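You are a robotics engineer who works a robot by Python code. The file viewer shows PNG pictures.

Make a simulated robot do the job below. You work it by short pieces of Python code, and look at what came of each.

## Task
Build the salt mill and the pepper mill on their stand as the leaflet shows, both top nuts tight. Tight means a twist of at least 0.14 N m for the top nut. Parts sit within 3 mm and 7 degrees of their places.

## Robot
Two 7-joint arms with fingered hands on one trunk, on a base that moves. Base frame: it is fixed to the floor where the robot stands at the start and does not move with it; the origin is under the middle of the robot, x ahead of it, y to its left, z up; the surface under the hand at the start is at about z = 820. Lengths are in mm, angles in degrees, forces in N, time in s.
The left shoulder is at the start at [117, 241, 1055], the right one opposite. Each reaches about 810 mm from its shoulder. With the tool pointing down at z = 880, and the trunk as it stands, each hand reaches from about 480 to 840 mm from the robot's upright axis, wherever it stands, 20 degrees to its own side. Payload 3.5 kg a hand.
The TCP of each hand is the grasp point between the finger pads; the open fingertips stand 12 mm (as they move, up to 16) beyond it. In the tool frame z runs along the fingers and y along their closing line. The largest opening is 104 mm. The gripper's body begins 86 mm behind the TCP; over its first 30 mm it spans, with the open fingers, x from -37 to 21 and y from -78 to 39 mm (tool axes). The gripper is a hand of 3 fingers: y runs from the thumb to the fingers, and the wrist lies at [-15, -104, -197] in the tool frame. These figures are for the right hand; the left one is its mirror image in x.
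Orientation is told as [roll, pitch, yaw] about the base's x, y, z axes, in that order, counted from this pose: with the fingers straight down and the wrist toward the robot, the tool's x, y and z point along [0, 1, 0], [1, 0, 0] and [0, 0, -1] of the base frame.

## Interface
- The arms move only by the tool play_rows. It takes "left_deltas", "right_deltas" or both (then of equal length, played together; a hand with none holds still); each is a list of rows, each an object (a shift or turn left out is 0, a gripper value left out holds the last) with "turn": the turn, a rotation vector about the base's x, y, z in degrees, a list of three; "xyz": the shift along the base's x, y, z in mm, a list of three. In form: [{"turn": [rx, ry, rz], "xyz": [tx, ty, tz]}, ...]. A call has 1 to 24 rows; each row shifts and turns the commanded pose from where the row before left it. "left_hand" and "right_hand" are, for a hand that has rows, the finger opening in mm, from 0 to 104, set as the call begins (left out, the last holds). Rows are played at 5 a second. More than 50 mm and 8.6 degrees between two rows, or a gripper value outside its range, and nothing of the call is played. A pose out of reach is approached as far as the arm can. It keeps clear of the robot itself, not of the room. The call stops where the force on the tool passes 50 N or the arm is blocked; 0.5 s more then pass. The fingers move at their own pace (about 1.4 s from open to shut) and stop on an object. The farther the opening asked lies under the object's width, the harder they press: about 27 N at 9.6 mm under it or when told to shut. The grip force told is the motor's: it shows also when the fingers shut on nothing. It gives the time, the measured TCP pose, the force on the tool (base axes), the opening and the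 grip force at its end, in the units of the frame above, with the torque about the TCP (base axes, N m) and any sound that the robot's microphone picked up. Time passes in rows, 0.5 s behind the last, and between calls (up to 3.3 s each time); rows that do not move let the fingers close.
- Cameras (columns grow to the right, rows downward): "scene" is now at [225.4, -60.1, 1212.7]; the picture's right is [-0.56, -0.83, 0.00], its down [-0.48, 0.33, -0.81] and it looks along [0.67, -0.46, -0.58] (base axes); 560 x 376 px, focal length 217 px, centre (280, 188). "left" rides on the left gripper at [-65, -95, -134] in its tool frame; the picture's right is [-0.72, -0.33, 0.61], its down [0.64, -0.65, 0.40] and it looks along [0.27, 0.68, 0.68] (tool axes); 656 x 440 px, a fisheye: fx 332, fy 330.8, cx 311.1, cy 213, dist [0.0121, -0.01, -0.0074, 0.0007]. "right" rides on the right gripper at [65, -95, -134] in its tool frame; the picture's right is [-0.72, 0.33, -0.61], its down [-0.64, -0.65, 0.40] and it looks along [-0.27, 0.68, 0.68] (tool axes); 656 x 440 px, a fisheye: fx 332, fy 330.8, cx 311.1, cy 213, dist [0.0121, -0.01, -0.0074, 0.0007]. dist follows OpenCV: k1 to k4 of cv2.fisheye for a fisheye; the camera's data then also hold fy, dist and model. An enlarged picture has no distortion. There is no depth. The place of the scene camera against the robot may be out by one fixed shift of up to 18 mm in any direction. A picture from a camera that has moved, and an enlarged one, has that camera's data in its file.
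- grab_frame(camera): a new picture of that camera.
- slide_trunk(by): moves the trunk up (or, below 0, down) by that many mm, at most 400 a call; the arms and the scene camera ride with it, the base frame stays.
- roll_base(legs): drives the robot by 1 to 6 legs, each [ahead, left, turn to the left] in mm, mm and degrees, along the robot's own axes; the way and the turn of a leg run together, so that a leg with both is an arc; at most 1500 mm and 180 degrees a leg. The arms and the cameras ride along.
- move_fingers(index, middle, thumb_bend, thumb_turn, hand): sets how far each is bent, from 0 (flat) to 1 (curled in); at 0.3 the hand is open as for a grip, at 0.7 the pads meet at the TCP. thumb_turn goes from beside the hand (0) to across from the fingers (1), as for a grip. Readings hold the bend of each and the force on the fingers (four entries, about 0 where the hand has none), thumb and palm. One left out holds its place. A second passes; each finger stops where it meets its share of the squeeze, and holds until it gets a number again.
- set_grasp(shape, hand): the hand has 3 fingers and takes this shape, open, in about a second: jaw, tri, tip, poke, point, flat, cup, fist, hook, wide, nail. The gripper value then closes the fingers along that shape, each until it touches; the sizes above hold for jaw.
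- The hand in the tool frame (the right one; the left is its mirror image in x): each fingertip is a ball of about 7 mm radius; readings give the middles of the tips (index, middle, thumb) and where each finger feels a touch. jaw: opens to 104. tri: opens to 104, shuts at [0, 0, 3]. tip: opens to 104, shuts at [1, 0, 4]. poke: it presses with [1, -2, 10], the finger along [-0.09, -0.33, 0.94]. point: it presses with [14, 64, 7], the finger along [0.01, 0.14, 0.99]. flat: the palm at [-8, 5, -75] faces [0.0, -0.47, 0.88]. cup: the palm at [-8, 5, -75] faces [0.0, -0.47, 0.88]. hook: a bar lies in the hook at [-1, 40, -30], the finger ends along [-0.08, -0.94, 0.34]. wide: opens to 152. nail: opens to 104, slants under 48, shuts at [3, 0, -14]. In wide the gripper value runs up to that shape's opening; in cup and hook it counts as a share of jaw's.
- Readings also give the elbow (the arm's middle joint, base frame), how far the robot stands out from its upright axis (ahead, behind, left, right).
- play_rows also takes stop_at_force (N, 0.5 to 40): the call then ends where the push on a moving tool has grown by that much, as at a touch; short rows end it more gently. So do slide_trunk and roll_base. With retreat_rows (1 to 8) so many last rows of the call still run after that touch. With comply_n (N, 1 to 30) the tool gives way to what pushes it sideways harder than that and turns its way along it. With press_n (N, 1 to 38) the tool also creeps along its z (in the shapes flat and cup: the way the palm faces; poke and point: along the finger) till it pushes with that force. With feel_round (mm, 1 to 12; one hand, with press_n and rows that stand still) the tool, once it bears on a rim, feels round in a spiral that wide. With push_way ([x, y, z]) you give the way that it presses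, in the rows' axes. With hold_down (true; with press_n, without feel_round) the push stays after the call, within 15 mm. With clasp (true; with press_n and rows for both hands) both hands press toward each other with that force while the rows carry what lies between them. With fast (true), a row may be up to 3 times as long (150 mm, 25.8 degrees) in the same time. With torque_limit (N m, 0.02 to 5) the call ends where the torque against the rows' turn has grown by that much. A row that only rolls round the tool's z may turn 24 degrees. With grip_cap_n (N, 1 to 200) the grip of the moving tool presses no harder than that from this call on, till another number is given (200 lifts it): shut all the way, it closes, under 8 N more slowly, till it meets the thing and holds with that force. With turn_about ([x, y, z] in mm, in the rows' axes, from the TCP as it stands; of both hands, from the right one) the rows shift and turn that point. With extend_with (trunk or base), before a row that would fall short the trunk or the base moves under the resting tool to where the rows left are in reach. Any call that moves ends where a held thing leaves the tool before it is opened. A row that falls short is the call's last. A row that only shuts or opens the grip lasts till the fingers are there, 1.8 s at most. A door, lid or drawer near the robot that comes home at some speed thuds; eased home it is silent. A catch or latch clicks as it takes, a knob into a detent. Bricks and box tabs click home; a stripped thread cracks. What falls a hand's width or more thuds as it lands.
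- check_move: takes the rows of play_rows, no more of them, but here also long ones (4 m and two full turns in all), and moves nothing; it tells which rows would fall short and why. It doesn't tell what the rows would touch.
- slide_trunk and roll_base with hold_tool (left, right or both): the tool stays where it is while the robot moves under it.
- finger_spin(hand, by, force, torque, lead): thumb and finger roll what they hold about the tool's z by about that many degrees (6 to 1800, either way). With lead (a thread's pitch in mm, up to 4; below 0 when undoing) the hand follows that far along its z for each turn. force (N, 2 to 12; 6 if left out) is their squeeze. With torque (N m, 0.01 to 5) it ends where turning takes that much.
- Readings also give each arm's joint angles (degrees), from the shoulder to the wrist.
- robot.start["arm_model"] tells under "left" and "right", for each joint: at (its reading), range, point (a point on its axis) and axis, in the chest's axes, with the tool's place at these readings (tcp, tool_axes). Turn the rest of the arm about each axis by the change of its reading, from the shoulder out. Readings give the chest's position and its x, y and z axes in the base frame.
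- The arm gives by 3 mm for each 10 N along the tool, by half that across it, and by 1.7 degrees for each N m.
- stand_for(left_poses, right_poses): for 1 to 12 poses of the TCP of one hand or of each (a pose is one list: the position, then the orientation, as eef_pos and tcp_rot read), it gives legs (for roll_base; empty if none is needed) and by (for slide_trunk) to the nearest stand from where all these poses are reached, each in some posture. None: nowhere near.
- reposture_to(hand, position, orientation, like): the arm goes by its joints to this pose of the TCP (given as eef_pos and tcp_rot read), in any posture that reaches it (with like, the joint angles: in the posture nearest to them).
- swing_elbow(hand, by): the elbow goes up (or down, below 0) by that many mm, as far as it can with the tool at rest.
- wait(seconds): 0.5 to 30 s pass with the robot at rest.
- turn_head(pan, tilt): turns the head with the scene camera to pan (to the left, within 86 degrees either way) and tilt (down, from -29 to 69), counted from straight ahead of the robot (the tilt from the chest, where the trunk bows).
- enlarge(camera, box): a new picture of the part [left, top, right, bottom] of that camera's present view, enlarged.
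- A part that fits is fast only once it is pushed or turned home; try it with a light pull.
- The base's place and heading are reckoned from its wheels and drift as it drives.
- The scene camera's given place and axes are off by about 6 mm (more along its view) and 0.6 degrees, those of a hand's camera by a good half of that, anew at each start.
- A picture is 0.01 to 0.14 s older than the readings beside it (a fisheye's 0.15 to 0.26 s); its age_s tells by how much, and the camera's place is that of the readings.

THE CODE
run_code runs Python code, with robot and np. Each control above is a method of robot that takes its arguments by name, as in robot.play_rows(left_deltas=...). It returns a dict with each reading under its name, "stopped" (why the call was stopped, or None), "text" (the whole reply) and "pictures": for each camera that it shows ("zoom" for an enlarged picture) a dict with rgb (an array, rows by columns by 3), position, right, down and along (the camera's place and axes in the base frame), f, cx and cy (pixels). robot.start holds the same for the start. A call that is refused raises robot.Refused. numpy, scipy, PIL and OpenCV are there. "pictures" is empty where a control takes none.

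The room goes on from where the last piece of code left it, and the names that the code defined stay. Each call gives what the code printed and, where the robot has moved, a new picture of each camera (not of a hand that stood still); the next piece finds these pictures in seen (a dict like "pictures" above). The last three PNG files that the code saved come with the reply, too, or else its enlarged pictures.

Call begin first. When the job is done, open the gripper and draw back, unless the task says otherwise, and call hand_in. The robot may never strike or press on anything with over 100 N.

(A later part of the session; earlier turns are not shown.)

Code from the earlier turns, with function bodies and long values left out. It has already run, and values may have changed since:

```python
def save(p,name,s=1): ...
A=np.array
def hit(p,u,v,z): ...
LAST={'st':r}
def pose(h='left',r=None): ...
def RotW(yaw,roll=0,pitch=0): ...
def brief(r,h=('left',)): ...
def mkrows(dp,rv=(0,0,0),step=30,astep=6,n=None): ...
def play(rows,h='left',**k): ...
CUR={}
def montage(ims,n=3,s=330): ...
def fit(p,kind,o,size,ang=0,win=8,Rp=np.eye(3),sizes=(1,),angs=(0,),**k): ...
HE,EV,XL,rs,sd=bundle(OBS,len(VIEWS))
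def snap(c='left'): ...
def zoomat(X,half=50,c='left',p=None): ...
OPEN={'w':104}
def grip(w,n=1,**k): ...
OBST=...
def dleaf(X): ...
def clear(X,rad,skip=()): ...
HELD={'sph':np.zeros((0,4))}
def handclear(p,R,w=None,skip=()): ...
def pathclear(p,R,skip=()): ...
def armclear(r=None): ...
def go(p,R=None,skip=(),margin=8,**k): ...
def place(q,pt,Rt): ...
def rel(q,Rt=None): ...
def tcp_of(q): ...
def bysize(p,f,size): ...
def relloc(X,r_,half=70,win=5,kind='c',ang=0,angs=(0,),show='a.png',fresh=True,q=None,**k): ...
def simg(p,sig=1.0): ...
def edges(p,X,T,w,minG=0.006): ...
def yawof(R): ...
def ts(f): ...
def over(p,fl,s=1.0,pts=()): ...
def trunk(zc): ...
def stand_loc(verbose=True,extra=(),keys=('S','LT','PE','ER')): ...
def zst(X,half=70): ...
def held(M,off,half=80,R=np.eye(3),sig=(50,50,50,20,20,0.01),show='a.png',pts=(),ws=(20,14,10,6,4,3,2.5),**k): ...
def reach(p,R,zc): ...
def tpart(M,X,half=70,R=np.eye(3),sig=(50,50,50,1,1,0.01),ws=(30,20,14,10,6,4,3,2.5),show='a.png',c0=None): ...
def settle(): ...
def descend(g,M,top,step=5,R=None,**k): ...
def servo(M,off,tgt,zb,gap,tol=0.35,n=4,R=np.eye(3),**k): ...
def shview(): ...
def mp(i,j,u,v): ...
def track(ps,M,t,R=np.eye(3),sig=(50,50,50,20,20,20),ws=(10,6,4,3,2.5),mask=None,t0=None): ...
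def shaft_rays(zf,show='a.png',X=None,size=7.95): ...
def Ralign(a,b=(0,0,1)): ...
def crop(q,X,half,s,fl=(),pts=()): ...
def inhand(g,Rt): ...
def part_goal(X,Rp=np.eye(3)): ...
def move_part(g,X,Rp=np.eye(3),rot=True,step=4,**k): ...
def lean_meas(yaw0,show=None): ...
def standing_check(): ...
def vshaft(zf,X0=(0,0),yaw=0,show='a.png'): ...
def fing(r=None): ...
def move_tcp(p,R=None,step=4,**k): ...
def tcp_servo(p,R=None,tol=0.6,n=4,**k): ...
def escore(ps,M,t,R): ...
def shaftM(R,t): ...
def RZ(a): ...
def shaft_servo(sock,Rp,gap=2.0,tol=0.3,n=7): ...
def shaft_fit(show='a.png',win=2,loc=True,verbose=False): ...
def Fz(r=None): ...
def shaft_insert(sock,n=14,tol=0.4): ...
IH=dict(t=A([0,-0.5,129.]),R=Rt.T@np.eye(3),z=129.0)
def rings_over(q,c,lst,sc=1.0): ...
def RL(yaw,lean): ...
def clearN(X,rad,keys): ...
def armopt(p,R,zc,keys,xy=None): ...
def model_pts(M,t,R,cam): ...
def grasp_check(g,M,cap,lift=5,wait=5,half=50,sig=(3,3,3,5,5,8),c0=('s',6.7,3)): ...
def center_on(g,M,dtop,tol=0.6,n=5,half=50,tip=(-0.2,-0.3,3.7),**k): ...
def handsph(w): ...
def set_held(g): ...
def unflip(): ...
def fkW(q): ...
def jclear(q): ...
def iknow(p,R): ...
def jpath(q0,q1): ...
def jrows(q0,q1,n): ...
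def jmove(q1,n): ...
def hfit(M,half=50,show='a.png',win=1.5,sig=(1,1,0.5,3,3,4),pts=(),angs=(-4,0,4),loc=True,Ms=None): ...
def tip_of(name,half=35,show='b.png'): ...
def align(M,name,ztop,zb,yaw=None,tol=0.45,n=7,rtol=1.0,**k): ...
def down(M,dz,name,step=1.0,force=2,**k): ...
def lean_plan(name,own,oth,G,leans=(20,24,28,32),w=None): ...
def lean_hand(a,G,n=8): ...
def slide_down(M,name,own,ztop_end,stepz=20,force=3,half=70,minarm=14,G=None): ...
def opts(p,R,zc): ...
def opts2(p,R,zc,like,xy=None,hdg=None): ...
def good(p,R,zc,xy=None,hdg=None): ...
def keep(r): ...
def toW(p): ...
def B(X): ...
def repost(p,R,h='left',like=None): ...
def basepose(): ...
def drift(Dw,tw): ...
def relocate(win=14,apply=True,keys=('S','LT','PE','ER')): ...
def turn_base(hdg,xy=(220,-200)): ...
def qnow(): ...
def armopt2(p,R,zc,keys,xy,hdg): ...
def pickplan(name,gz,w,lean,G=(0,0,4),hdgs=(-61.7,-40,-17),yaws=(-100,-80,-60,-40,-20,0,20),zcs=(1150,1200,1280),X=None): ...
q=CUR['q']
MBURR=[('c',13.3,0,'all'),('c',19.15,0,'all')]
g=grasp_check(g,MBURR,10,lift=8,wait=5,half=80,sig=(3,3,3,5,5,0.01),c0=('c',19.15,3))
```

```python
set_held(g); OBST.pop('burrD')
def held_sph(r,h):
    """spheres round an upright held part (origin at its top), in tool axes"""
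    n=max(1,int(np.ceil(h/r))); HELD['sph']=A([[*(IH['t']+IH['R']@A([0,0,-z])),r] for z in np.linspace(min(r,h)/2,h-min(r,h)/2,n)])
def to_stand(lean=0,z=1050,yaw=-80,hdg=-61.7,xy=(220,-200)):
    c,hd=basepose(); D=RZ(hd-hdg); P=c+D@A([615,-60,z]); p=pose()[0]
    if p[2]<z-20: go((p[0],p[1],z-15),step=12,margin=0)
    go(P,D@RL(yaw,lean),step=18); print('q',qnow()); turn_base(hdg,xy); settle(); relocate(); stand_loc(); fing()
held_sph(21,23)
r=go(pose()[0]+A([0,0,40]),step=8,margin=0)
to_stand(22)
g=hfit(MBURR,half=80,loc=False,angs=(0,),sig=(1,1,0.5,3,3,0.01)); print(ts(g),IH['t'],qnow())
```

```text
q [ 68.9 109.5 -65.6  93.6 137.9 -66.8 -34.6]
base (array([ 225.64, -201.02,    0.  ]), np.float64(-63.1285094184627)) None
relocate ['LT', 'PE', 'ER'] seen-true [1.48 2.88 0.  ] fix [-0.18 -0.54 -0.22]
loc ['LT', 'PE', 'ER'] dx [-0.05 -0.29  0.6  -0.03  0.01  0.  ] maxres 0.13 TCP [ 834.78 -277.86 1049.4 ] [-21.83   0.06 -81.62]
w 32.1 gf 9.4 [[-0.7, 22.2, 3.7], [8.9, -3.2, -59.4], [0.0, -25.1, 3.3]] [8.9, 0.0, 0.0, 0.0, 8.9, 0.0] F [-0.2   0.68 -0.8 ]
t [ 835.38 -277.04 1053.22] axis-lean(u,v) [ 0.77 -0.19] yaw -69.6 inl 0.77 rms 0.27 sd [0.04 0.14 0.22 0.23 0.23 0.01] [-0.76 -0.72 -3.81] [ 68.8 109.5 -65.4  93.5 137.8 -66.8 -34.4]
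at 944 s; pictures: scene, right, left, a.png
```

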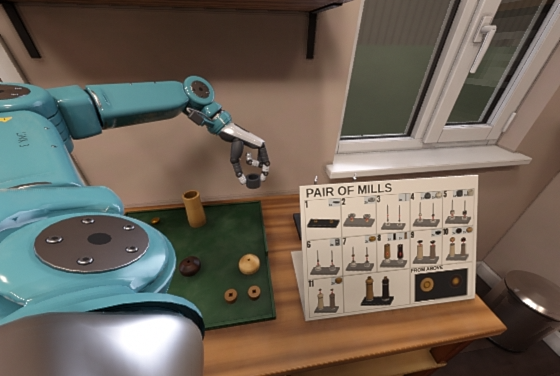

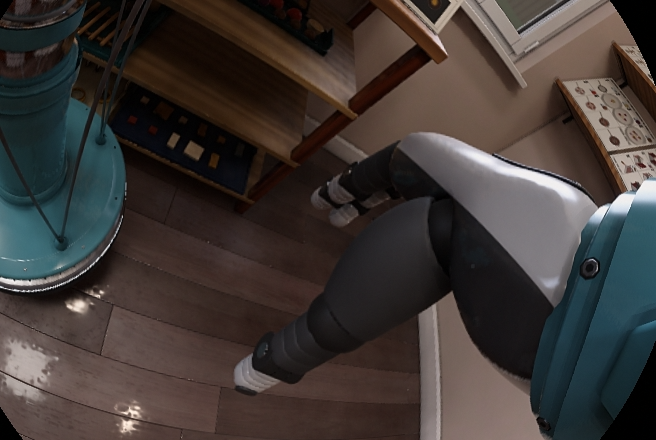

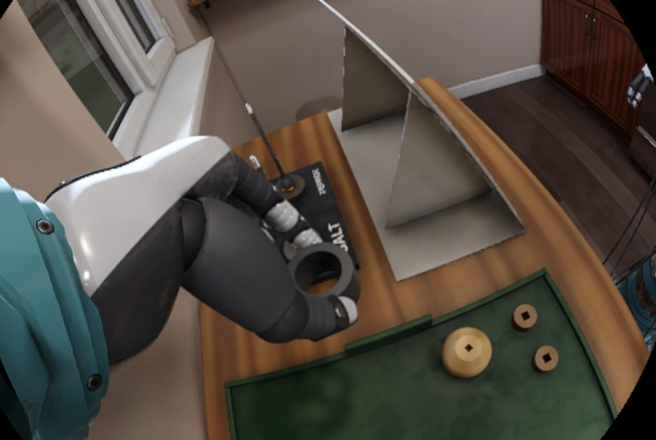

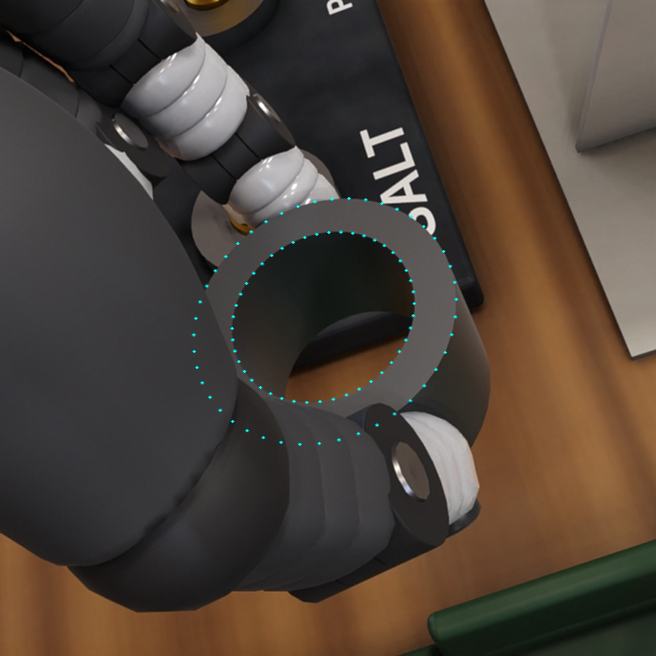

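```python
r=go((865,-380,1050),RL(-83,22),step=18); r=trunk(1130); print(qnow(),armclear())
R=RL(-83,22); tgt=A([*XL['pep'][:2],1054])-R@IH['t']
r=go(tgt,R,step=12,margin=4); settle(); brief(LAST['st'])
kw=dict(half=80,angs=(0,),sig=(1,1,0.5,3,3,0.01))
g=hfit(MBURR,**kw); print(ts(g),armclear())
for z in (950,920,900,890,880,874):
    p=A([*XL['pep'][:2],z])-R@IH['t']; print(z,handclear(p,R,skip=('shP','rP')),[ (zc,np.round(armopt2(p,R,zc,('shS',),basepose()[0],basepose()[1])[0])) for zc in (1060,1100,1130)])
```

```text
[ 76.8  87.8 -44.9  79.5 118.8 -84.1 -16.9] (np.float64(85.0043614445483), 'wall')
Traceback (most recent call last):
  File "code149", line 3, in <module>
    r=go(tgt,R,step=12,margin=4); settle(); brief(LAST['st'])
  File "code32", line 41, in go
    if c[0]<margin: raise RuntimeError('clearance %.1f %s'%c)
                    ^^^^^^^^^^^^^^^^^^^^^^^^^^^^^^^^^^^^^^^^^
RuntimeError: clearance 3.6 shP
at 948 s; pictures: scene, right, left
```

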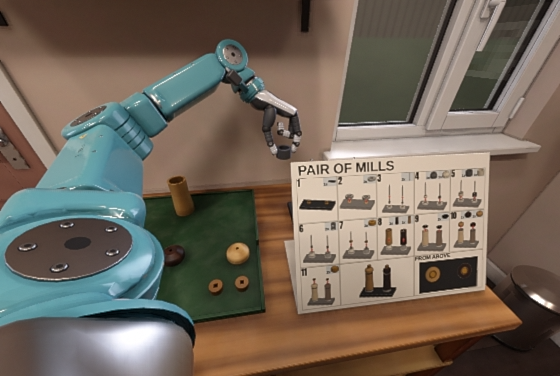

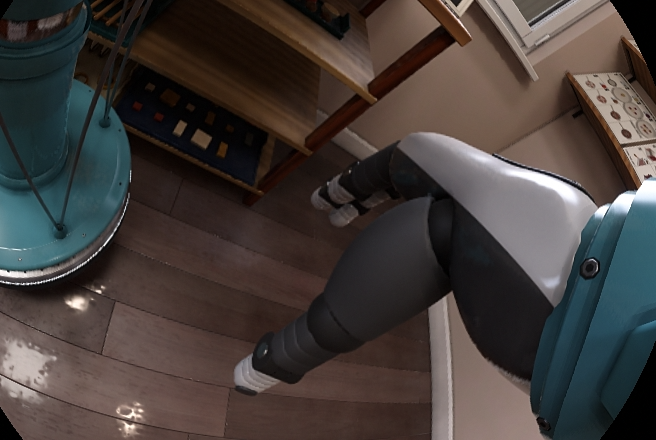

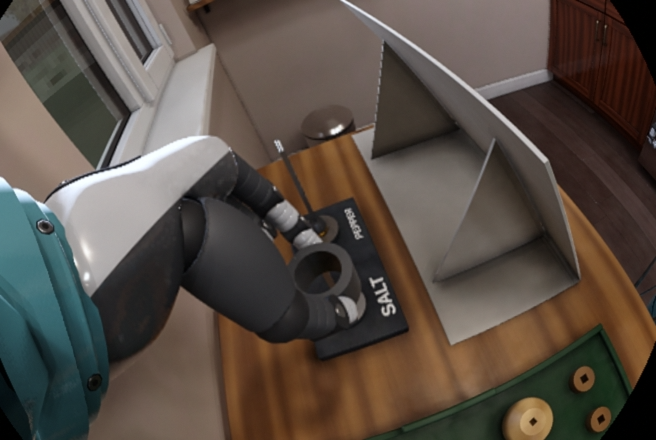

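```python
r=go(tgt,R,step=12,margin=2); settle(); brief(LAST['st'])
kw=dict(half=80,angs=(0,),sig=(1,1,0.5,3,3,0.01))
g=hfit(MBURR,**kw); print(ts(g),armclear())
for z in (950,920,900,890,880,874):
    p=A([*XL['pep'][:2],z])-R@IH['t']; print(z,handclear(p,R,skip=('shP','rP')),[ (zc,np.round(armopt2(p,R,zc,('shS',),basepose()[0],basepose()[1])[0])) for zc in (1060,1100,1130)])
```

```text
t 952.1 stopped None
left W [ 879.12 -577.49 1048.1 ] [-22.1    0.1  -83.15] F [ 0.56  0.69 -1.4 ] T [-0.04, 0.02, 0.0] w 32.3 gf 10.0 elb [ 758.35 -282.99 1137.6 ] q [98.4, 46.2, -47.9, 38.2, 91.7, -89.1, -21.0]
t [ 881.35 -576.76 1052.55] axis-lean(u,v) [ 1.56 -0.43] yaw -71.2 inl 0.73 rms 0.38 sd [0.04 0.16 0.25 0.24 0.26 0.01] (np.float64(41.439073313623936), 'leaf')
950 (np.float64(39.882478214913206), 'shS') [(1060, np.float64(69.0)), (1100, np.float64(70.0)), (1130, np.float64(70.0))]
920 (np.float64(28.538383163782086), 'shS') [(1060, np.float64(50.0)), (1100, np.float64(53.0)), (1130, np.float64(54.0))]
900 (np.float64(15.65179960392426), 'shS') [(1060, np.float64(38.0)), (1100, np.float64(39.0)), (1130, np.float64(39.0))]
890 (np.float64(7.3434200927265465), 'shS') [(1060, np.float64(30.0)), (1100, np.float64(31.0)), (1130, np.float64(31.0))]
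880 (np.float64(0.24299747960616713), 'shS') [(1060, np.float64(23.0)), (1100, np.float64(24.0)), (1130, np.float64(23.0))]
874 (np.float64(-2.959998510083363), 'shS') [(1060, np.float64(19.0)), (1100, np.float64(19.0)), (1130, np.float64(18.0))]
at 952 s; pictures: scene, left, a.png
```

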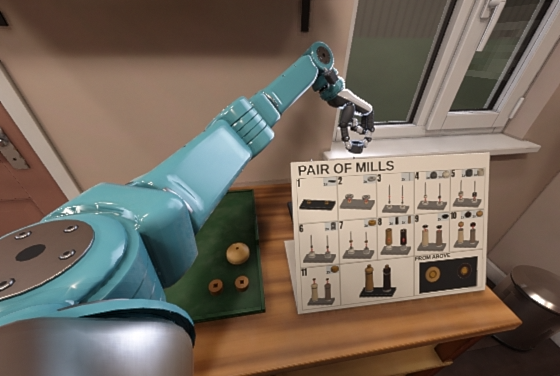

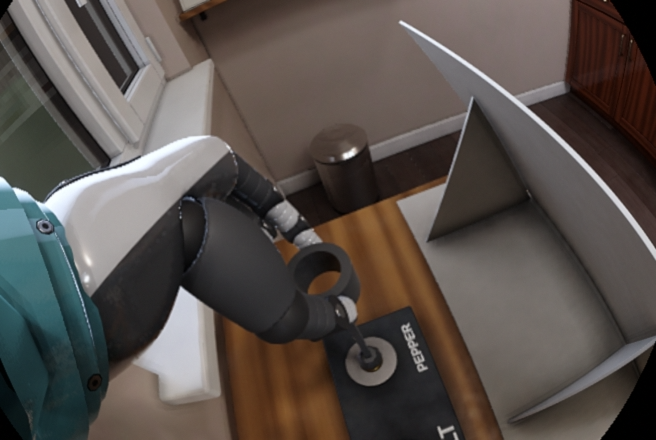

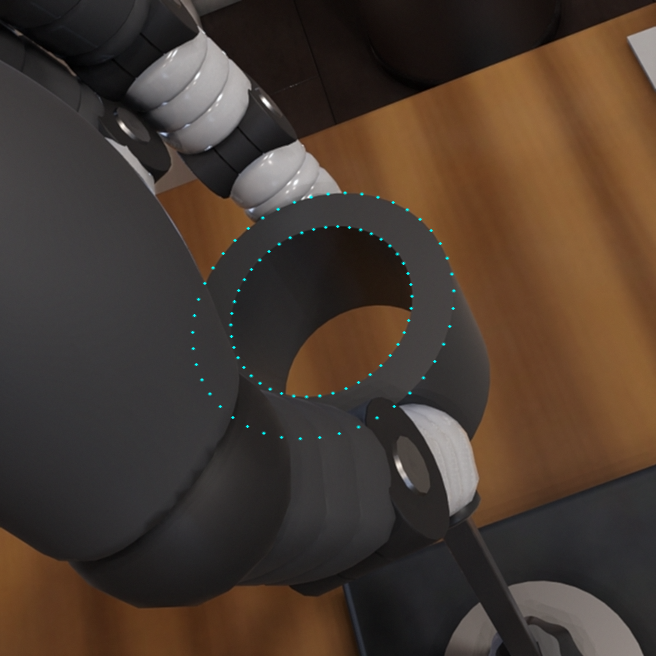

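```python
slide_down(MBURR,'pep','shP',990,stepz=22,force=2.5); print(qnow())
g=hfit(MBURR,**kw,show='b.png'); print(ts(g))
```

```text
part [   0.97   -0.03 1030.73] F [-0.67  0.03 -1.  ] w 32.3 arm 40 leaf hand 64 wall elb [ 763.53 -278.44 1124.2 ]
  part [   0.23   -0.22 1008.66] F [ 0.27  0.12 -1.4 ] w 32.3 arm 39 leaf hand 64 wall elb [ 764.87 -269.28 1110.7 ]
  part [  0.27  -0.16 989.01] F [ 0.11  0.49 -0.8 ] w 32.3 arm 41 leaf hand 64 wall elb [ 767.38 -266.82 1099.9 ]
[ 89.8  50.2 -50.2  45.4  97.3 -81.7 -21.3]
t [ 880.14 -576.59  988.93] axis-lean(u,v) [ 1.67 -0.52] yaw -71.1 inl 0.74 rms 0.39 sd [0.04 0.16 0.25 0.24 0.26 0.01]
at 960 s; pictures: scene, left, a.png, b.png
```

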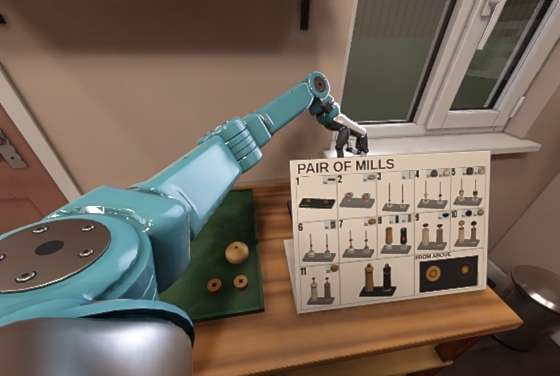

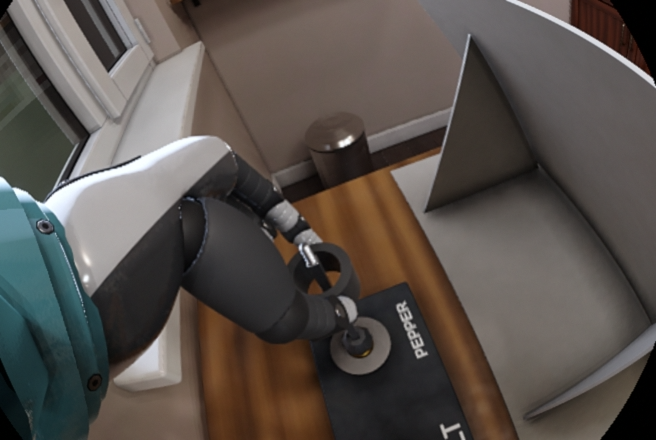

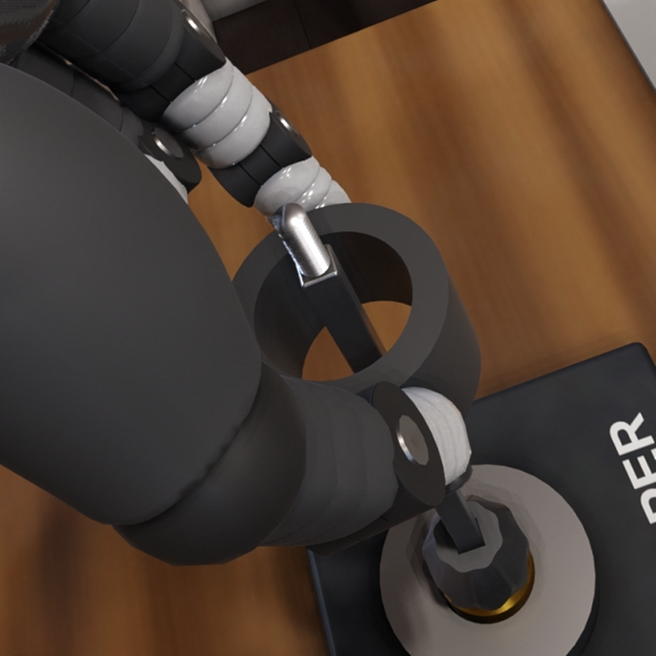

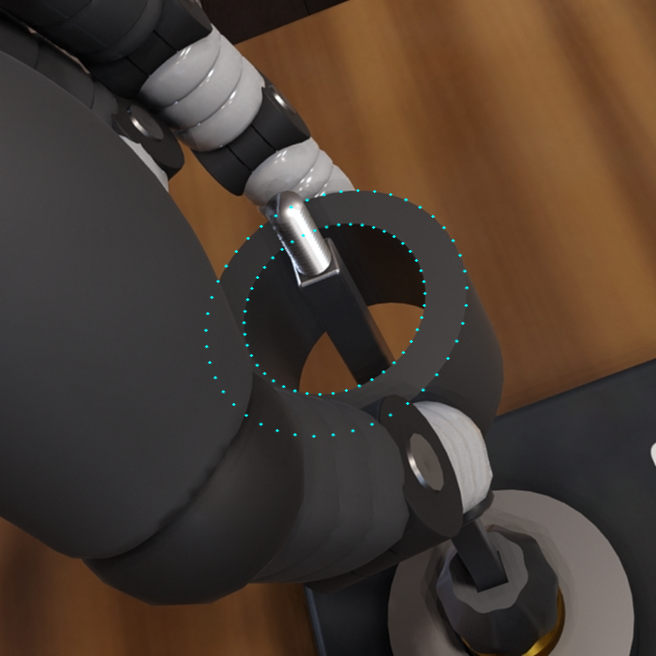

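```python
slide_down(MBURR,'pep','shP',896,stepz=19,force=2.5,minarm=12); print(qnow())
g=hfit(MBURR,**kw,show='b.png'); print(ts(g))
pS=snap('scene'); q=zoomat((880,-456,1010),35,c='scene'); save(q,'c.png')
```

```text
part [  0.6    0.29 970.21] F [ 0.62 -0.16 -1.6 ] w 32.3 arm 41 leaf hand 52 shS elb [ 766.67 -264.51 1091.2 ]
  part [ -0.23  -0.15 951.85] F [ 0.68  0.2  -0.5 ] w 32.3 arm 40 leaf hand 41 shS elb [ 766.05 -258.54 1081.7 ]
  part [  0.13   0.62 932.51] F [-0.73 -0.33 -0.2 ] w 31.7 arm 41 leaf hand 32 shS elb [ 766.29 -255.68 1074.9 ]
  part [ -0.14  -0.85 912.29] F [ 0.34 -0.51 -1.4 ] w 32.6 arm 32 shS hand 26 shS elb [ 759.08 -261.58 1065.6 ]
  part [  0.93  -0.33 897.47] F [ 0.14  0.17 -1.3 ] w 32.6 arm 22 shS hand 14 shS elb [ 759.97 -261.84 1056.9 ]
  part [ -0.04  -0.23 896.06] F [ 0.06  0.36 -1.  ] w 32.6 arm 20 shS hand 13 shS elb [ 759.23 -257.78 1057.5 ]
[ 77.9  49.2 -47.6  44.7  98.7 -73.4 -27.7]
t [ 880.18 -576.53  896.06] axis-lean(u,v) [ 1.65 -1.34] yaw -71.1 inl 0.70 rms 0.30 sd [0.03 0.15 0.22 0.24 0.24 0.01]
at 974 s; pictures: scene, left, a.png, b.png, c.png
```

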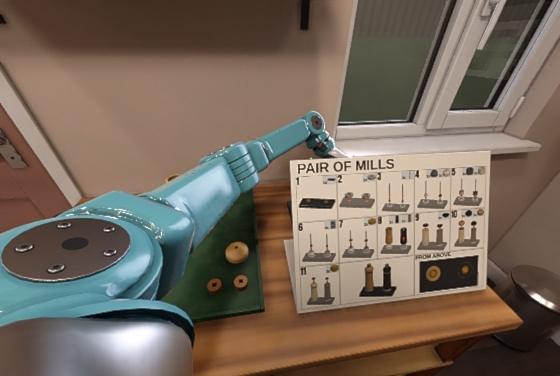

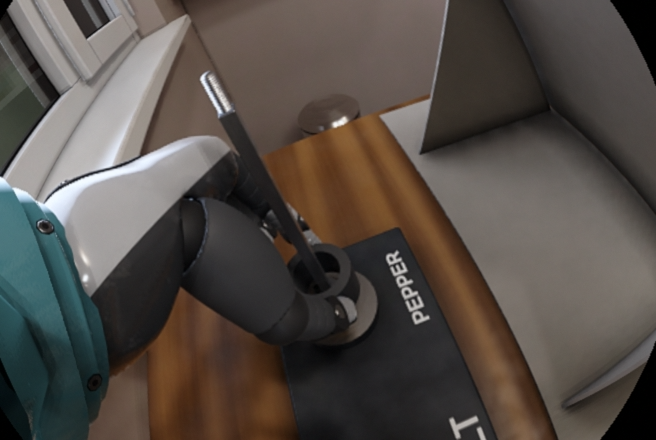

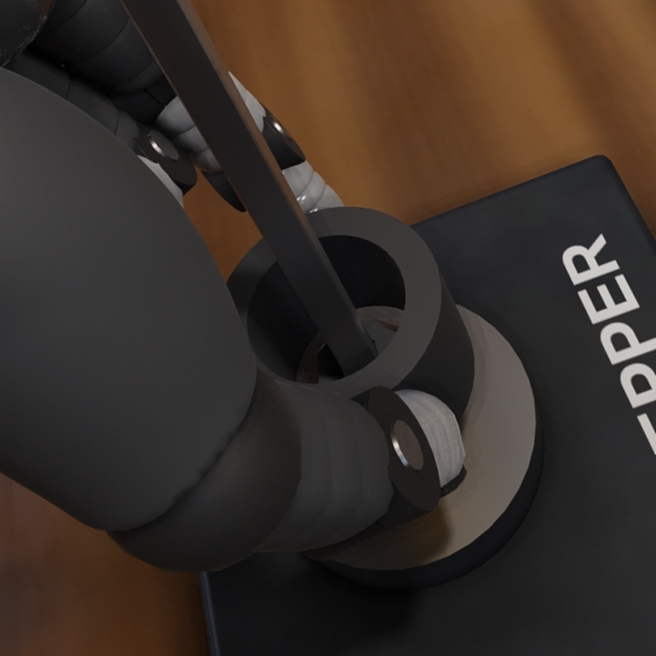

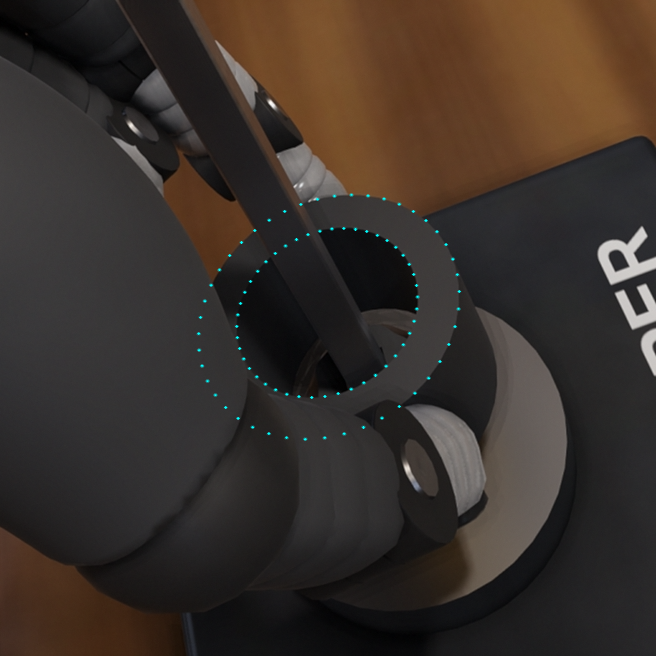

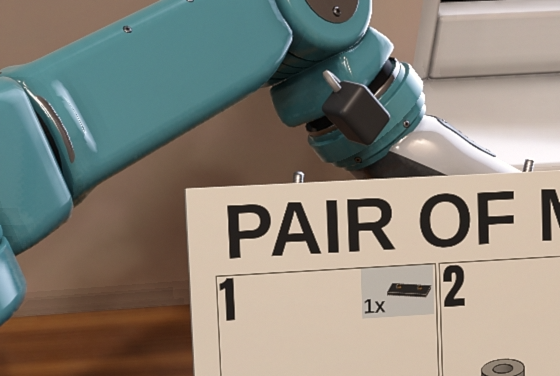

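```python
r=play(mkrows((0,0.3,-5),step=1),stop_at_force=2); print(Fz())
r=grip(48,4); settle(); brief(LAST['st']); HELD['sph']=np.zeros((0,4))
def rise(n=3,dz=55):
    for k in range(n):
        r=play(mkrows((0,0,dz),step=7),stop_at_force=3); print(pose()[0],Fz(),armclear(),qnow())
        if r['stopped']: raise RuntimeError('touch on the way up')
stand_loc(); save(zst(A([*XL['pep'][:2],870]),80),'b.png')
rise(3,54)
r=go((868,-480,1050),RL(-80,8),step=15); settle(); stand_loc()
q=zst(A([*XL['pep'][:2],868]),40); gg=track(q,MBURR+[('c',19.15,-23,'near')],A([*XL['pep'][:2],875.5]),np.eye(3),sig=(2,2,5,2,2,0.01)); print(ts(gg)); save(over(q,[gg]),'a.png')
```

```text
[-0.49  0.11 -1.5 ]
t 978.2 stopped None
left W [ 876.15 -576.75  887.8 ] [-22.1    0.1  -83.15] F [0.68 0.2  0.2 ] T [0.0, -0.01, -0.05] w 47.6 gf 0.1 elb [ 761.77 -261.46 1056.6 ] q [77.3, 49.1, -47.4, 44.4, 98.7, -73.0, -28.2]
loc ['LT', 'PE', 'ER'] dx [-0.9   0.16  1.18  0.   -0.06 -0.  ] maxres 0.05 TCP [ 878.29 -577.1   887.33] [-21.96   0.11 -83.12]
[ 877.06 -575.35  942.6 ] [-0.07 -0.58  0.2 ] (np.float64(40.0522481727443), 'leaf') [ 82.8  50.3 -46.9  46.9  96.7 -78.1 -23.3]
[ 876.78 -575.47  995.8 ] [ 0.16 -0.36  0.7 ] (np.float64(40.425421019830196), 'leaf') [ 90.   49.8 -48.7  45.3  95.8 -82.9 -20.7]
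[ 876.62 -577.3  1051.1 ] [0.06 0.36 0.  ] (np.float64(43.12887979854598), 'leaf') [ 98.7  47.  -48.9  39.8  92.8 -88.9 -19.8]
loc ['S', 'LT', 'PE', 'ER'] dx [-0.17 -0.84  0.84  0.05 -0.04 -0.03] maxres 0.14 TCP [ 868.96 -479.2  1048.32] [ -8.21  -0.19 -79.93]
t [ 878.6  -576.49  876.05] axis-lean(u,v) [ 0.13 -0.82] yaw -0.0 inl 0.80 rms 0.39 sd [0.07 0.18 0.31 0.15 0.15 0.01]
at 988 s; pictures: scene, left, b.png, a.png
```

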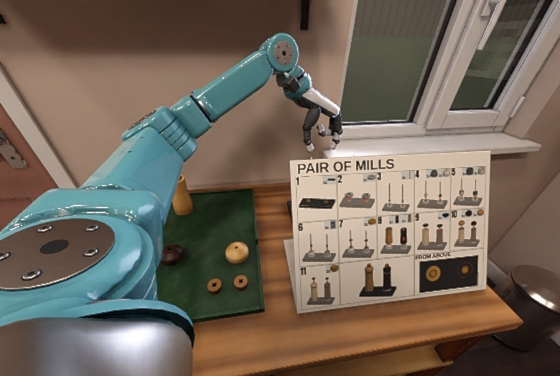

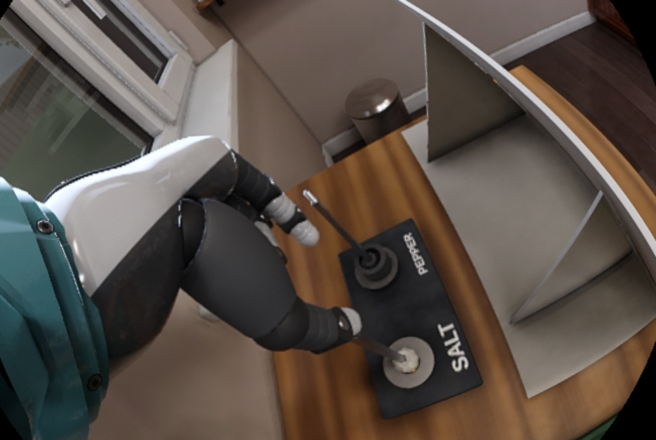

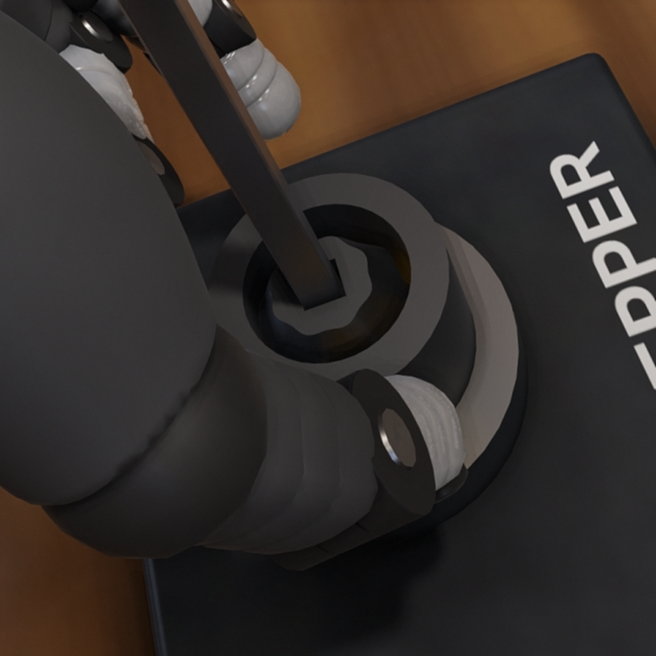

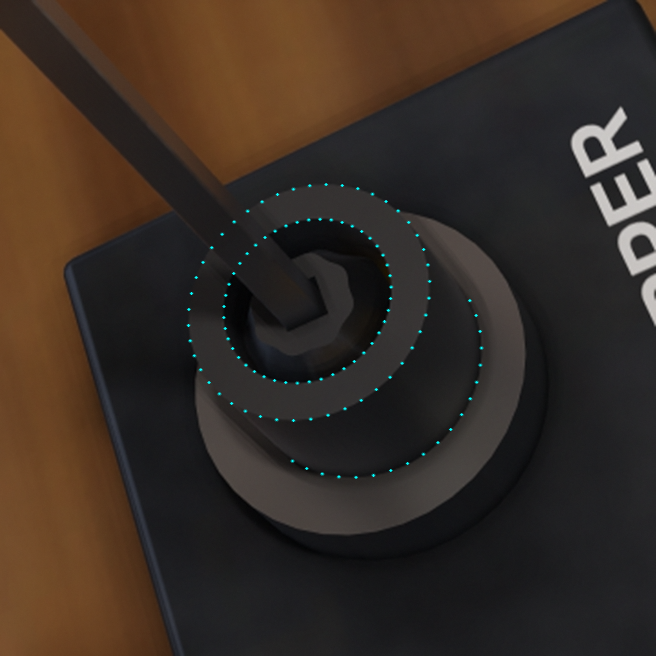

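```python
def to_tray(hdg=-18,lean=0,zc=None):
    go((850,-320,1048),RL(-75,lean),step=20)
    if zc: trunk(zc)
    turn_base(hdg); print('q',qnow())
r=grip(56,2,grip_cap_n=10)
to_tray(-17,10,1160)
r=go((900,135,1030),RL(-3,22),step=15); print(qnow())
r=go((931,135,900),RL(-3,22),step=12); settle(); brief(LAST['st'])
r=go((931,135,876),RL(-3,22),step=8,skip=('burrW',)); settle()
g=tpart(MBURR,(931,136,851),half=80,c0=('c',19.15,10))
```

```text
base (array([ 219.97, -203.73,    0.  ]), np.float64(-17.248359189879857)) None
q [ 79.6 106.9 -60.5 102.2 115.8 -65.1 -13.8]
[ 78.1  79.3 -54.1  77.1  95.5 -63.2  15.4]
t 1001.3 stopped None
left W [929.59 138.74 901.2 ] [-22.2    0.2   -2.85] F [-0.35  0.28  0.6 ] T [0.04, 0.01, 0.02] w 55.8 gf 0.1 elb [ 552.12  243.96 1108.9 ] q [69.0, 72.4, -62.2, 65.0, 102.6, -46.3, 3.7]
t [  6.44   1.41 -23.28] axis-lean(u,v) [0.02 0.05] yaw -0.0 inl 0.82 rms 0.15 sd [0.2  0.02 0.33 0.25 0.27 0.01] W [939.81 135.33 852.56]
at 1003 s; pictures: scene, right, left, a.png
```

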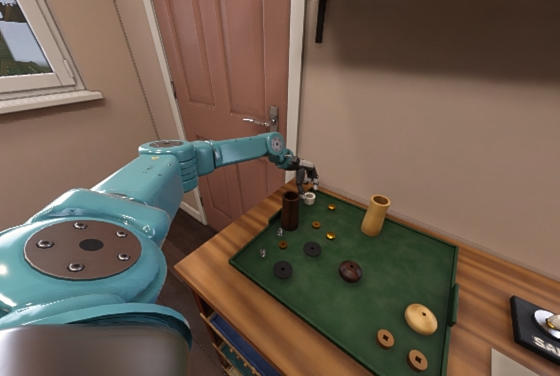

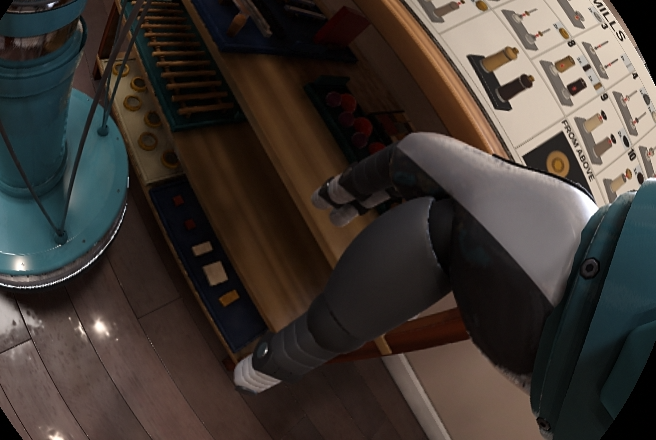

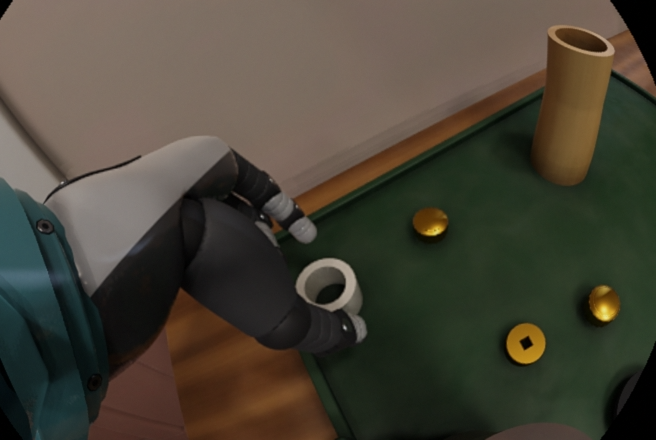

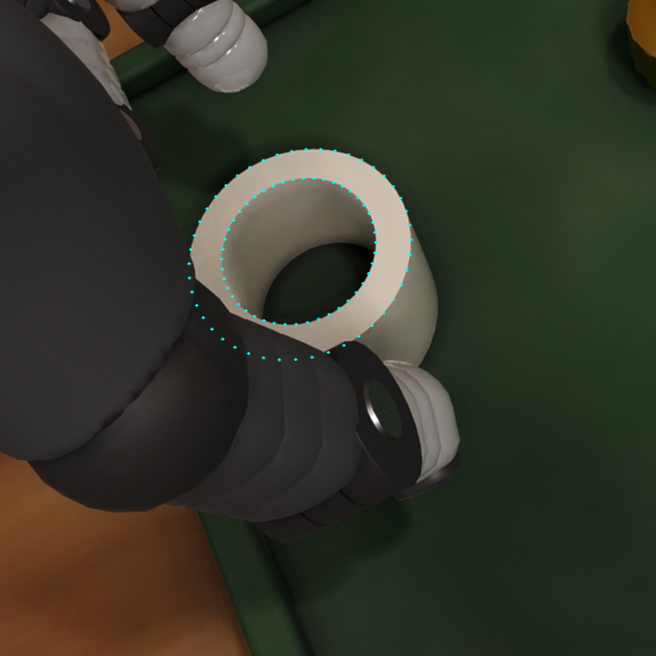

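```python
print('rim',hit(CUR['left'],350,203,835),hit(CUR['left'],450,160,835))
r=play(mkrows((6,1.5,0),step=3)); settle(); g=tpart(MBURR,g['W'],half=80,c0=('c',19.15,4))
g=center_on(g,MBURR,6.0,tol=0.7,n=5,half=80,tip=(0.2,-0.5,3.4),sig=(50,50,50,1,1,0.01)); fing()
g=grasp_check(g,MBURR,10,lift=8,wait=3,half=80,sig=(3,3,3,5,5,0.01),c0=('c',19.15,3))
```

```text
rim [1005.74   88.87  835.  ] [994.86  -2.11 835.  ]
t [ -0.47   0.74 -23.59] axis-lean(u,v) [ 0.07 -0.03] yaw 0.0 inl 0.69 rms 0.13 sd [0.23 0.03 0.39 0.35 0.3  0.01] W [939.37 133.04 852.13]
  off [  0.06   1.8  -26.36]
t [-0.39 -1.14  1.46] axis-lean(u,v) [0.1  0.03] yaw -0.0 inl 0.86 rms 0.21 sd [0.17 0.02 0.26 0.2  0.22 0.01] W [938.25 135.44 852.25]
  off [ 0.15 -0.09 -1.3 ]
t [-0.34 -1.25  2.84] axis-lean(u,v) [0.23 0.08] yaw -0.0 inl 0.86 rms 0.21 sd [0.17 0.02 0.27 0.19 0.22 0.01] W [938.22 135.46 852.88]
  off [ 0.2  -0.2   0.07]
w 55.8 gf 0.1 [[-0.1, 35.0, 4.2], [8.5, -4.2, -48.6], [0.2, -35.7, 2.8]] [0.0, 0.1, 0.1, 0.1, 0.1, 0.0] F [-0.12 -0.71  0.2 ]
w 29.9 gf 9.7 [[0.5, 22.1, 3.5], [7.2, -3.2, -58.1], [0.2, -24.6, 2.5]] [9.8, 0.0, 0.0, 0.0, 9.8, 0.1] F [-0.79  0.3   0.4 ]
t [-1.   -0.76  3.34] axis-lean(u,v) [1.04 0.16] yaw -0.0 inl 0.82 rms 0.27 sd [0.18 0.02 0.27 0.21 0.24 0.01] W [937.58 135.94 853.4 ]
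w 29.8 gf 10.1 [[1.7, 22.9, 3.9], [7.2, -3.2, -58.1], [0.2, -24.6, 2.5]] [9.9, 0.0, 0.0, 0.0, 9.8, 0.0] F [-0.08  0.18  0.3 ]
t [-0.97 -0.74  3.33] axis-lean(u,v) [ 1.05 -0.1 ] yaw 0.0 inl 0.81 rms 0.24 sd [0.17 0.02 0.26 0.21 0.23 0.01] W [937.76 135.9  860.91]
w 29.8 gf 9.9 [[1.7, 22.9, 3.9], [7.2, -3.2, -58.1], [0.2, -24.6, 2.5]] [9.8, 0.0, 0.0, 0.0, 9.8, 0.0] F [-0.04  0.09 -0.4 ]
t [-0.92 -0.74  3.26] axis-lean(u,v) [ 1.02 -0.07] yaw 0.0 inl 0.79 rms 0.23 sd [0.17 0.02 0.26 0.21 0.23 0.01] W [937.84 135.8  860.84]
at 1016 s; pictures: scene, left, a.png
```

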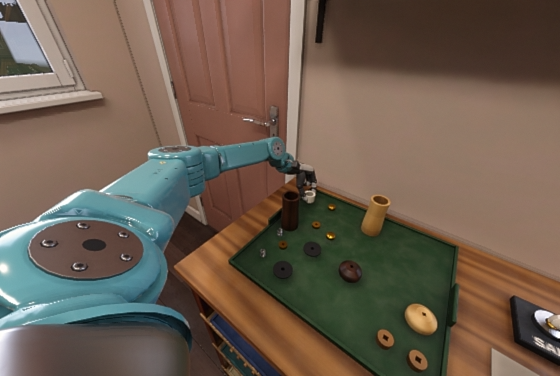

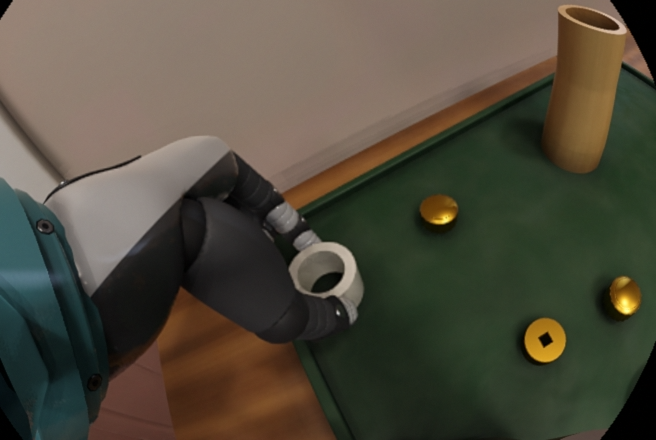

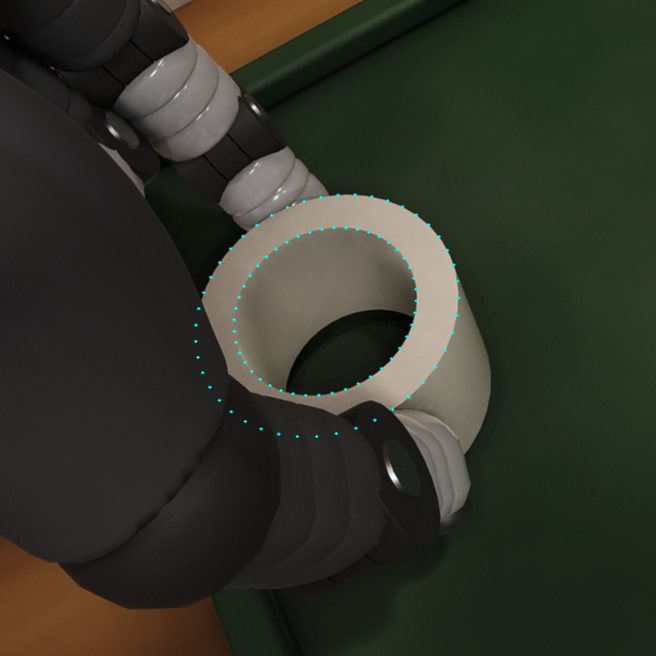

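```python
set_held(g); OBST.pop('burrW'); held_sph(21,23)
r=go(pose()[0]+A([0,0,40]),step=8,margin=0)
to_stand(22,yaw=-70)
r=go((865,-380,1050),RL(-58,22),step=18); r=trunk(1190); print(qnow(),armclear())
R=RL(-56,22); tgt=A([*XL['salt'][:2],1054])-R@IH['t']
r=go(tgt,R,step=12,margin=2); settle()
g=hfit(MBURR,**kw); print(ts(g),armclear())
if g['inl']>0.5 and np.hypot(*(g['t']-XL['salt'])[:2])<5:
    slide_down(MBURR,'salt','shS',905,stepz=25,force=2.5); print(qnow())
    g=hfit(MBURR,**kw,show='b.png'); print(ts(g))
```

```text
q [ 81.6 113.8 -67.  100.5 130.5 -66.7 -18. ]
base (array([ 224.32, -197.59,    0.  ]), np.float64(-61.24835918987985)) None
relocate ['S', 'LT', 'PE', 'ER'] seen-true [-1.28 -1.23  0.  ] fix [ 0.59 -0.07  0.12]
loc ['S', 'LT', 'PE', 'ER'] dx [ 0.04 -0.08  0.17  0.   -0.01 -0.01] maxres 0.27 TCP [ 834.22 -259.03 1050.32] [-22.42  -0.4  -69.61]
w 31.5 gf 9.6 [[1.3, 21.1, 4.6], [7.5, -1.6, -57.8], [0.2, -26.5, 2.2]] [10.4, 0.0, 0.0, 0.0, 10.4, 0.0] F [ 0.53 -0.2  -0.3 ]
[ 74.9  93.6 -61.1  96.4 108.3 -56.1   9.3] (np.float64(132.38715061873836), 'shelf')
t [ 879.31 -455.81 1055.2 ] axis-lean(u,v) [ 0.82 -0.03] yaw -53.3 inl 0.80 rms 0.24 sd [0.08 0.12 0.22 0.23 0.21 0.01] (np.float64(130.40506140693606), 'shelf')
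  part [   0.3    -0.29 1029.9 ] F [-0.67  1.23 -1.1 ] w 31.5 arm 130 wall hand 83 shP elb [ 758.21  -80.05 1167.1 ]
  part [  -0.77   -0.4  1003.98] F [-0.05 -0.13 -0.7 ] w 31.5 arm 132 wall hand 73 leaf elb [ 760.31  -75.25 1161.1 ]
  part [  0.31   0.11 978.16] F [ 0.18  0.08 -0.8 ] w 31.4 arm 125 leaf hand 59 leaf elb [ 761.46  -75.6  1155.6 ]
  part [  1.52   0.23 953.78] F [ 0.29  0.57 -0.8 ] w 30.3 arm 119 leaf hand 51 leaf elb [ 759.31  -76.91 1151.3 ]
  part [  0.71   0.12 928.64] F [-0.38  0.6   0.5 ] w 30.3 arm 112 shS hand 48 leaf elb [ 759.09  -81.51 1142.5 ]
  part [ -0.8   -0.54 904.6 ] F [0.41 0.07 0.3 ] w 30.2 arm 99 shS hand 53 leaf elb [ 758.97  -83.65 1136.  ]
[ 59.6  75.3 -62.6  82.2  99.8 -39.3   7.9]
t [ 878.02 -457.15  904.47] axis-lean(u,v) [ 1.16 -0.64] yaw -53.2 inl 0.74 rms 0.24 sd [0.08 0.11 0.21 0.22 0.22 0.01]
at 1050 s; pictures: scene, right, left, a.png, b.png
```

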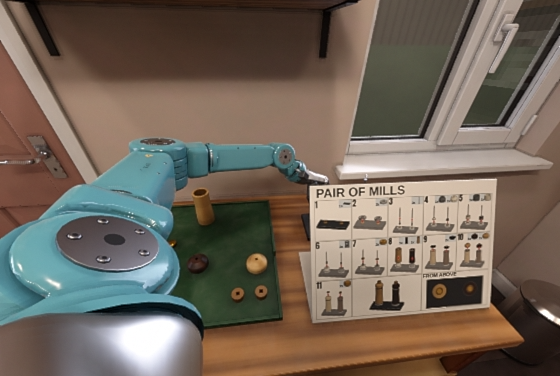

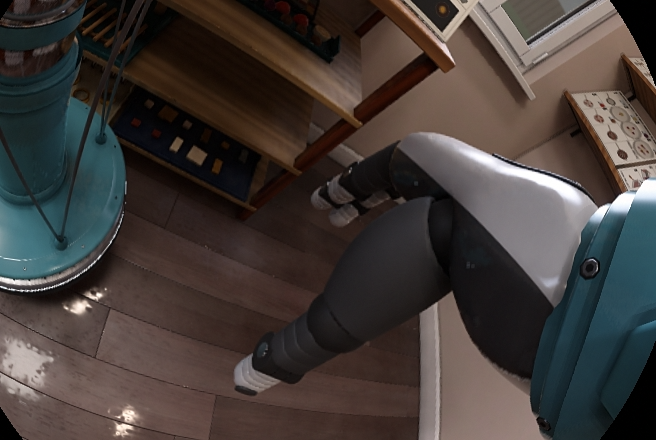

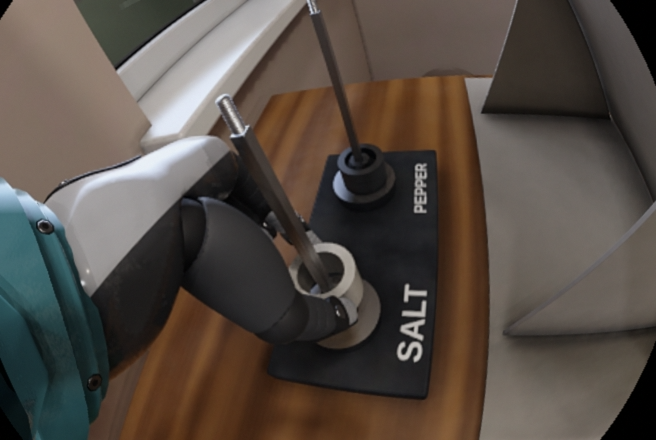

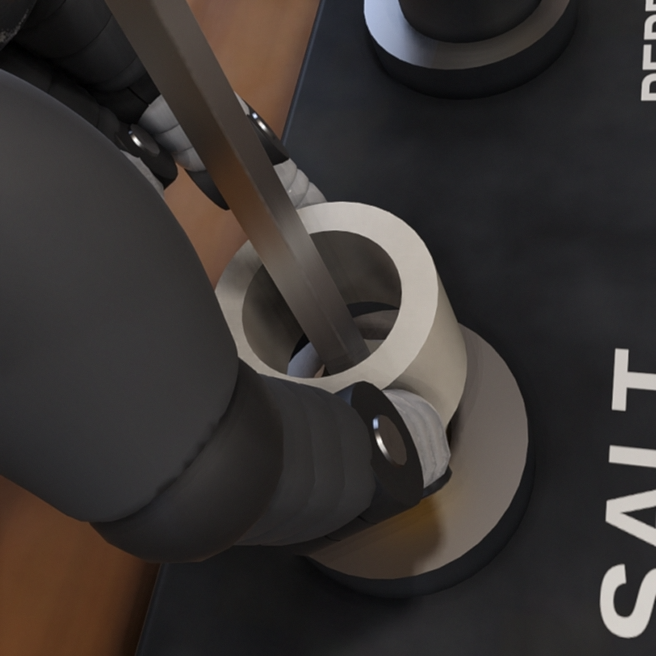

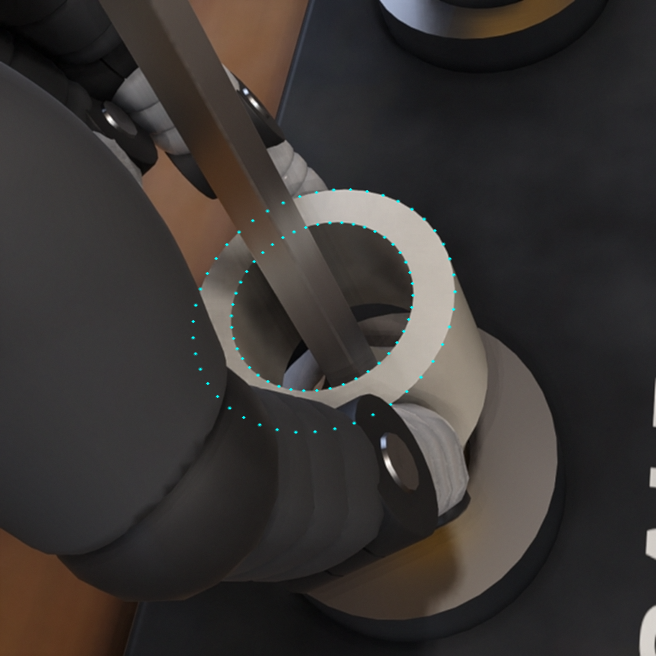

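```python
r=play(mkrows((1.0,0.6,-14),step=1.5),stop_at_force=2); settle()
g=hfit(MBURR,**kw); e=g['t']-23*g['R'][:,2]-A([*XL['salt'][:2],0]); print(e,Fz())
r=play(mkrows((-e[0]*0.8,-e[1]*0.8,-4),step=1)+mkrows((0,0,-12),step=1),stop_at_force=2); settle()
g=hfit(MBURR,**kw); print(g['t']-A([*XL['salt'][:2],0]),Fz())
if g['t'][2]<879:
    r=grip(48,4); settle(); HELD['sph']=np.zeros((0,4))
    rise(3,59)
    r=go((865,-380,1050),RL(-70,0),step=15); settle(); stand_loc()
    ims=[]
    for nm in ('salt','pep'):
        q=zst(A([*XL[nm][:2],868]),40); gg=track(q,MBURR+[('c',19.15,-23,'near')],A([*XL[nm][:2],875.5]),np.eye(3),sig=(2,2,5,2,2,0.01)); print(ts(gg)); ims.append(over(q,[gg]))
    save(montage(ims,2,600),'a.png')
```

```text
[ -0.41   0.43 867.87] [ 0.37  0.39 -0.1 ]
[  0.43  -1.38 875.5 ] [-0.01 -0.22  2.  ]
[ 881.03 -454.62  931.2 ] [-0.67  0.02  0.3 ] (np.float64(115.0079538986161), 'leaf') [ 64.4  77.  -64.   83.7  99.8 -42.6   9.7]
[ 879.94 -456.1   989.9 ] [ 0.04 -0.09  0.1 ] (np.float64(130.11248858509356), 'leaf') [ 69.9  78.3 -60.2  85.9  97.8 -51.5  13.7]
[ 879.74 -458.06 1050.4 ] [ 0.13 -0.05 -0.1 ] (np.float64(131.96211110663035), 'wall') [ 76.3  77.5 -56.1  85.6  96.2 -61.7  16.6]
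loc ['S', 'LT', 'PE', 'ER'] dx [ 0.76 -1.    1.41  0.04  0.06  0.04] maxres 0.18 TCP [ 865.68 -381.08 1049.34] [  0.34  -0.22 -69.74]
t [ 879.54 -458.2   874.46] axis-lean(u,v) [-0.19  0.  ] yaw -0.0 inl 0.85 rms 0.25 sd [0.08 0.11 0.25 0.13 0.13 0.01]
t [ 879.37 -578.23  874.16] axis-lean(u,v) [-0.12 -0.07] yaw 0.0 inl 0.82 rms 0.19 sd [0.12 0.29 0.34 0.14 0.16 0.01]
at 1071 s; pictures: scene, left, a.png
```

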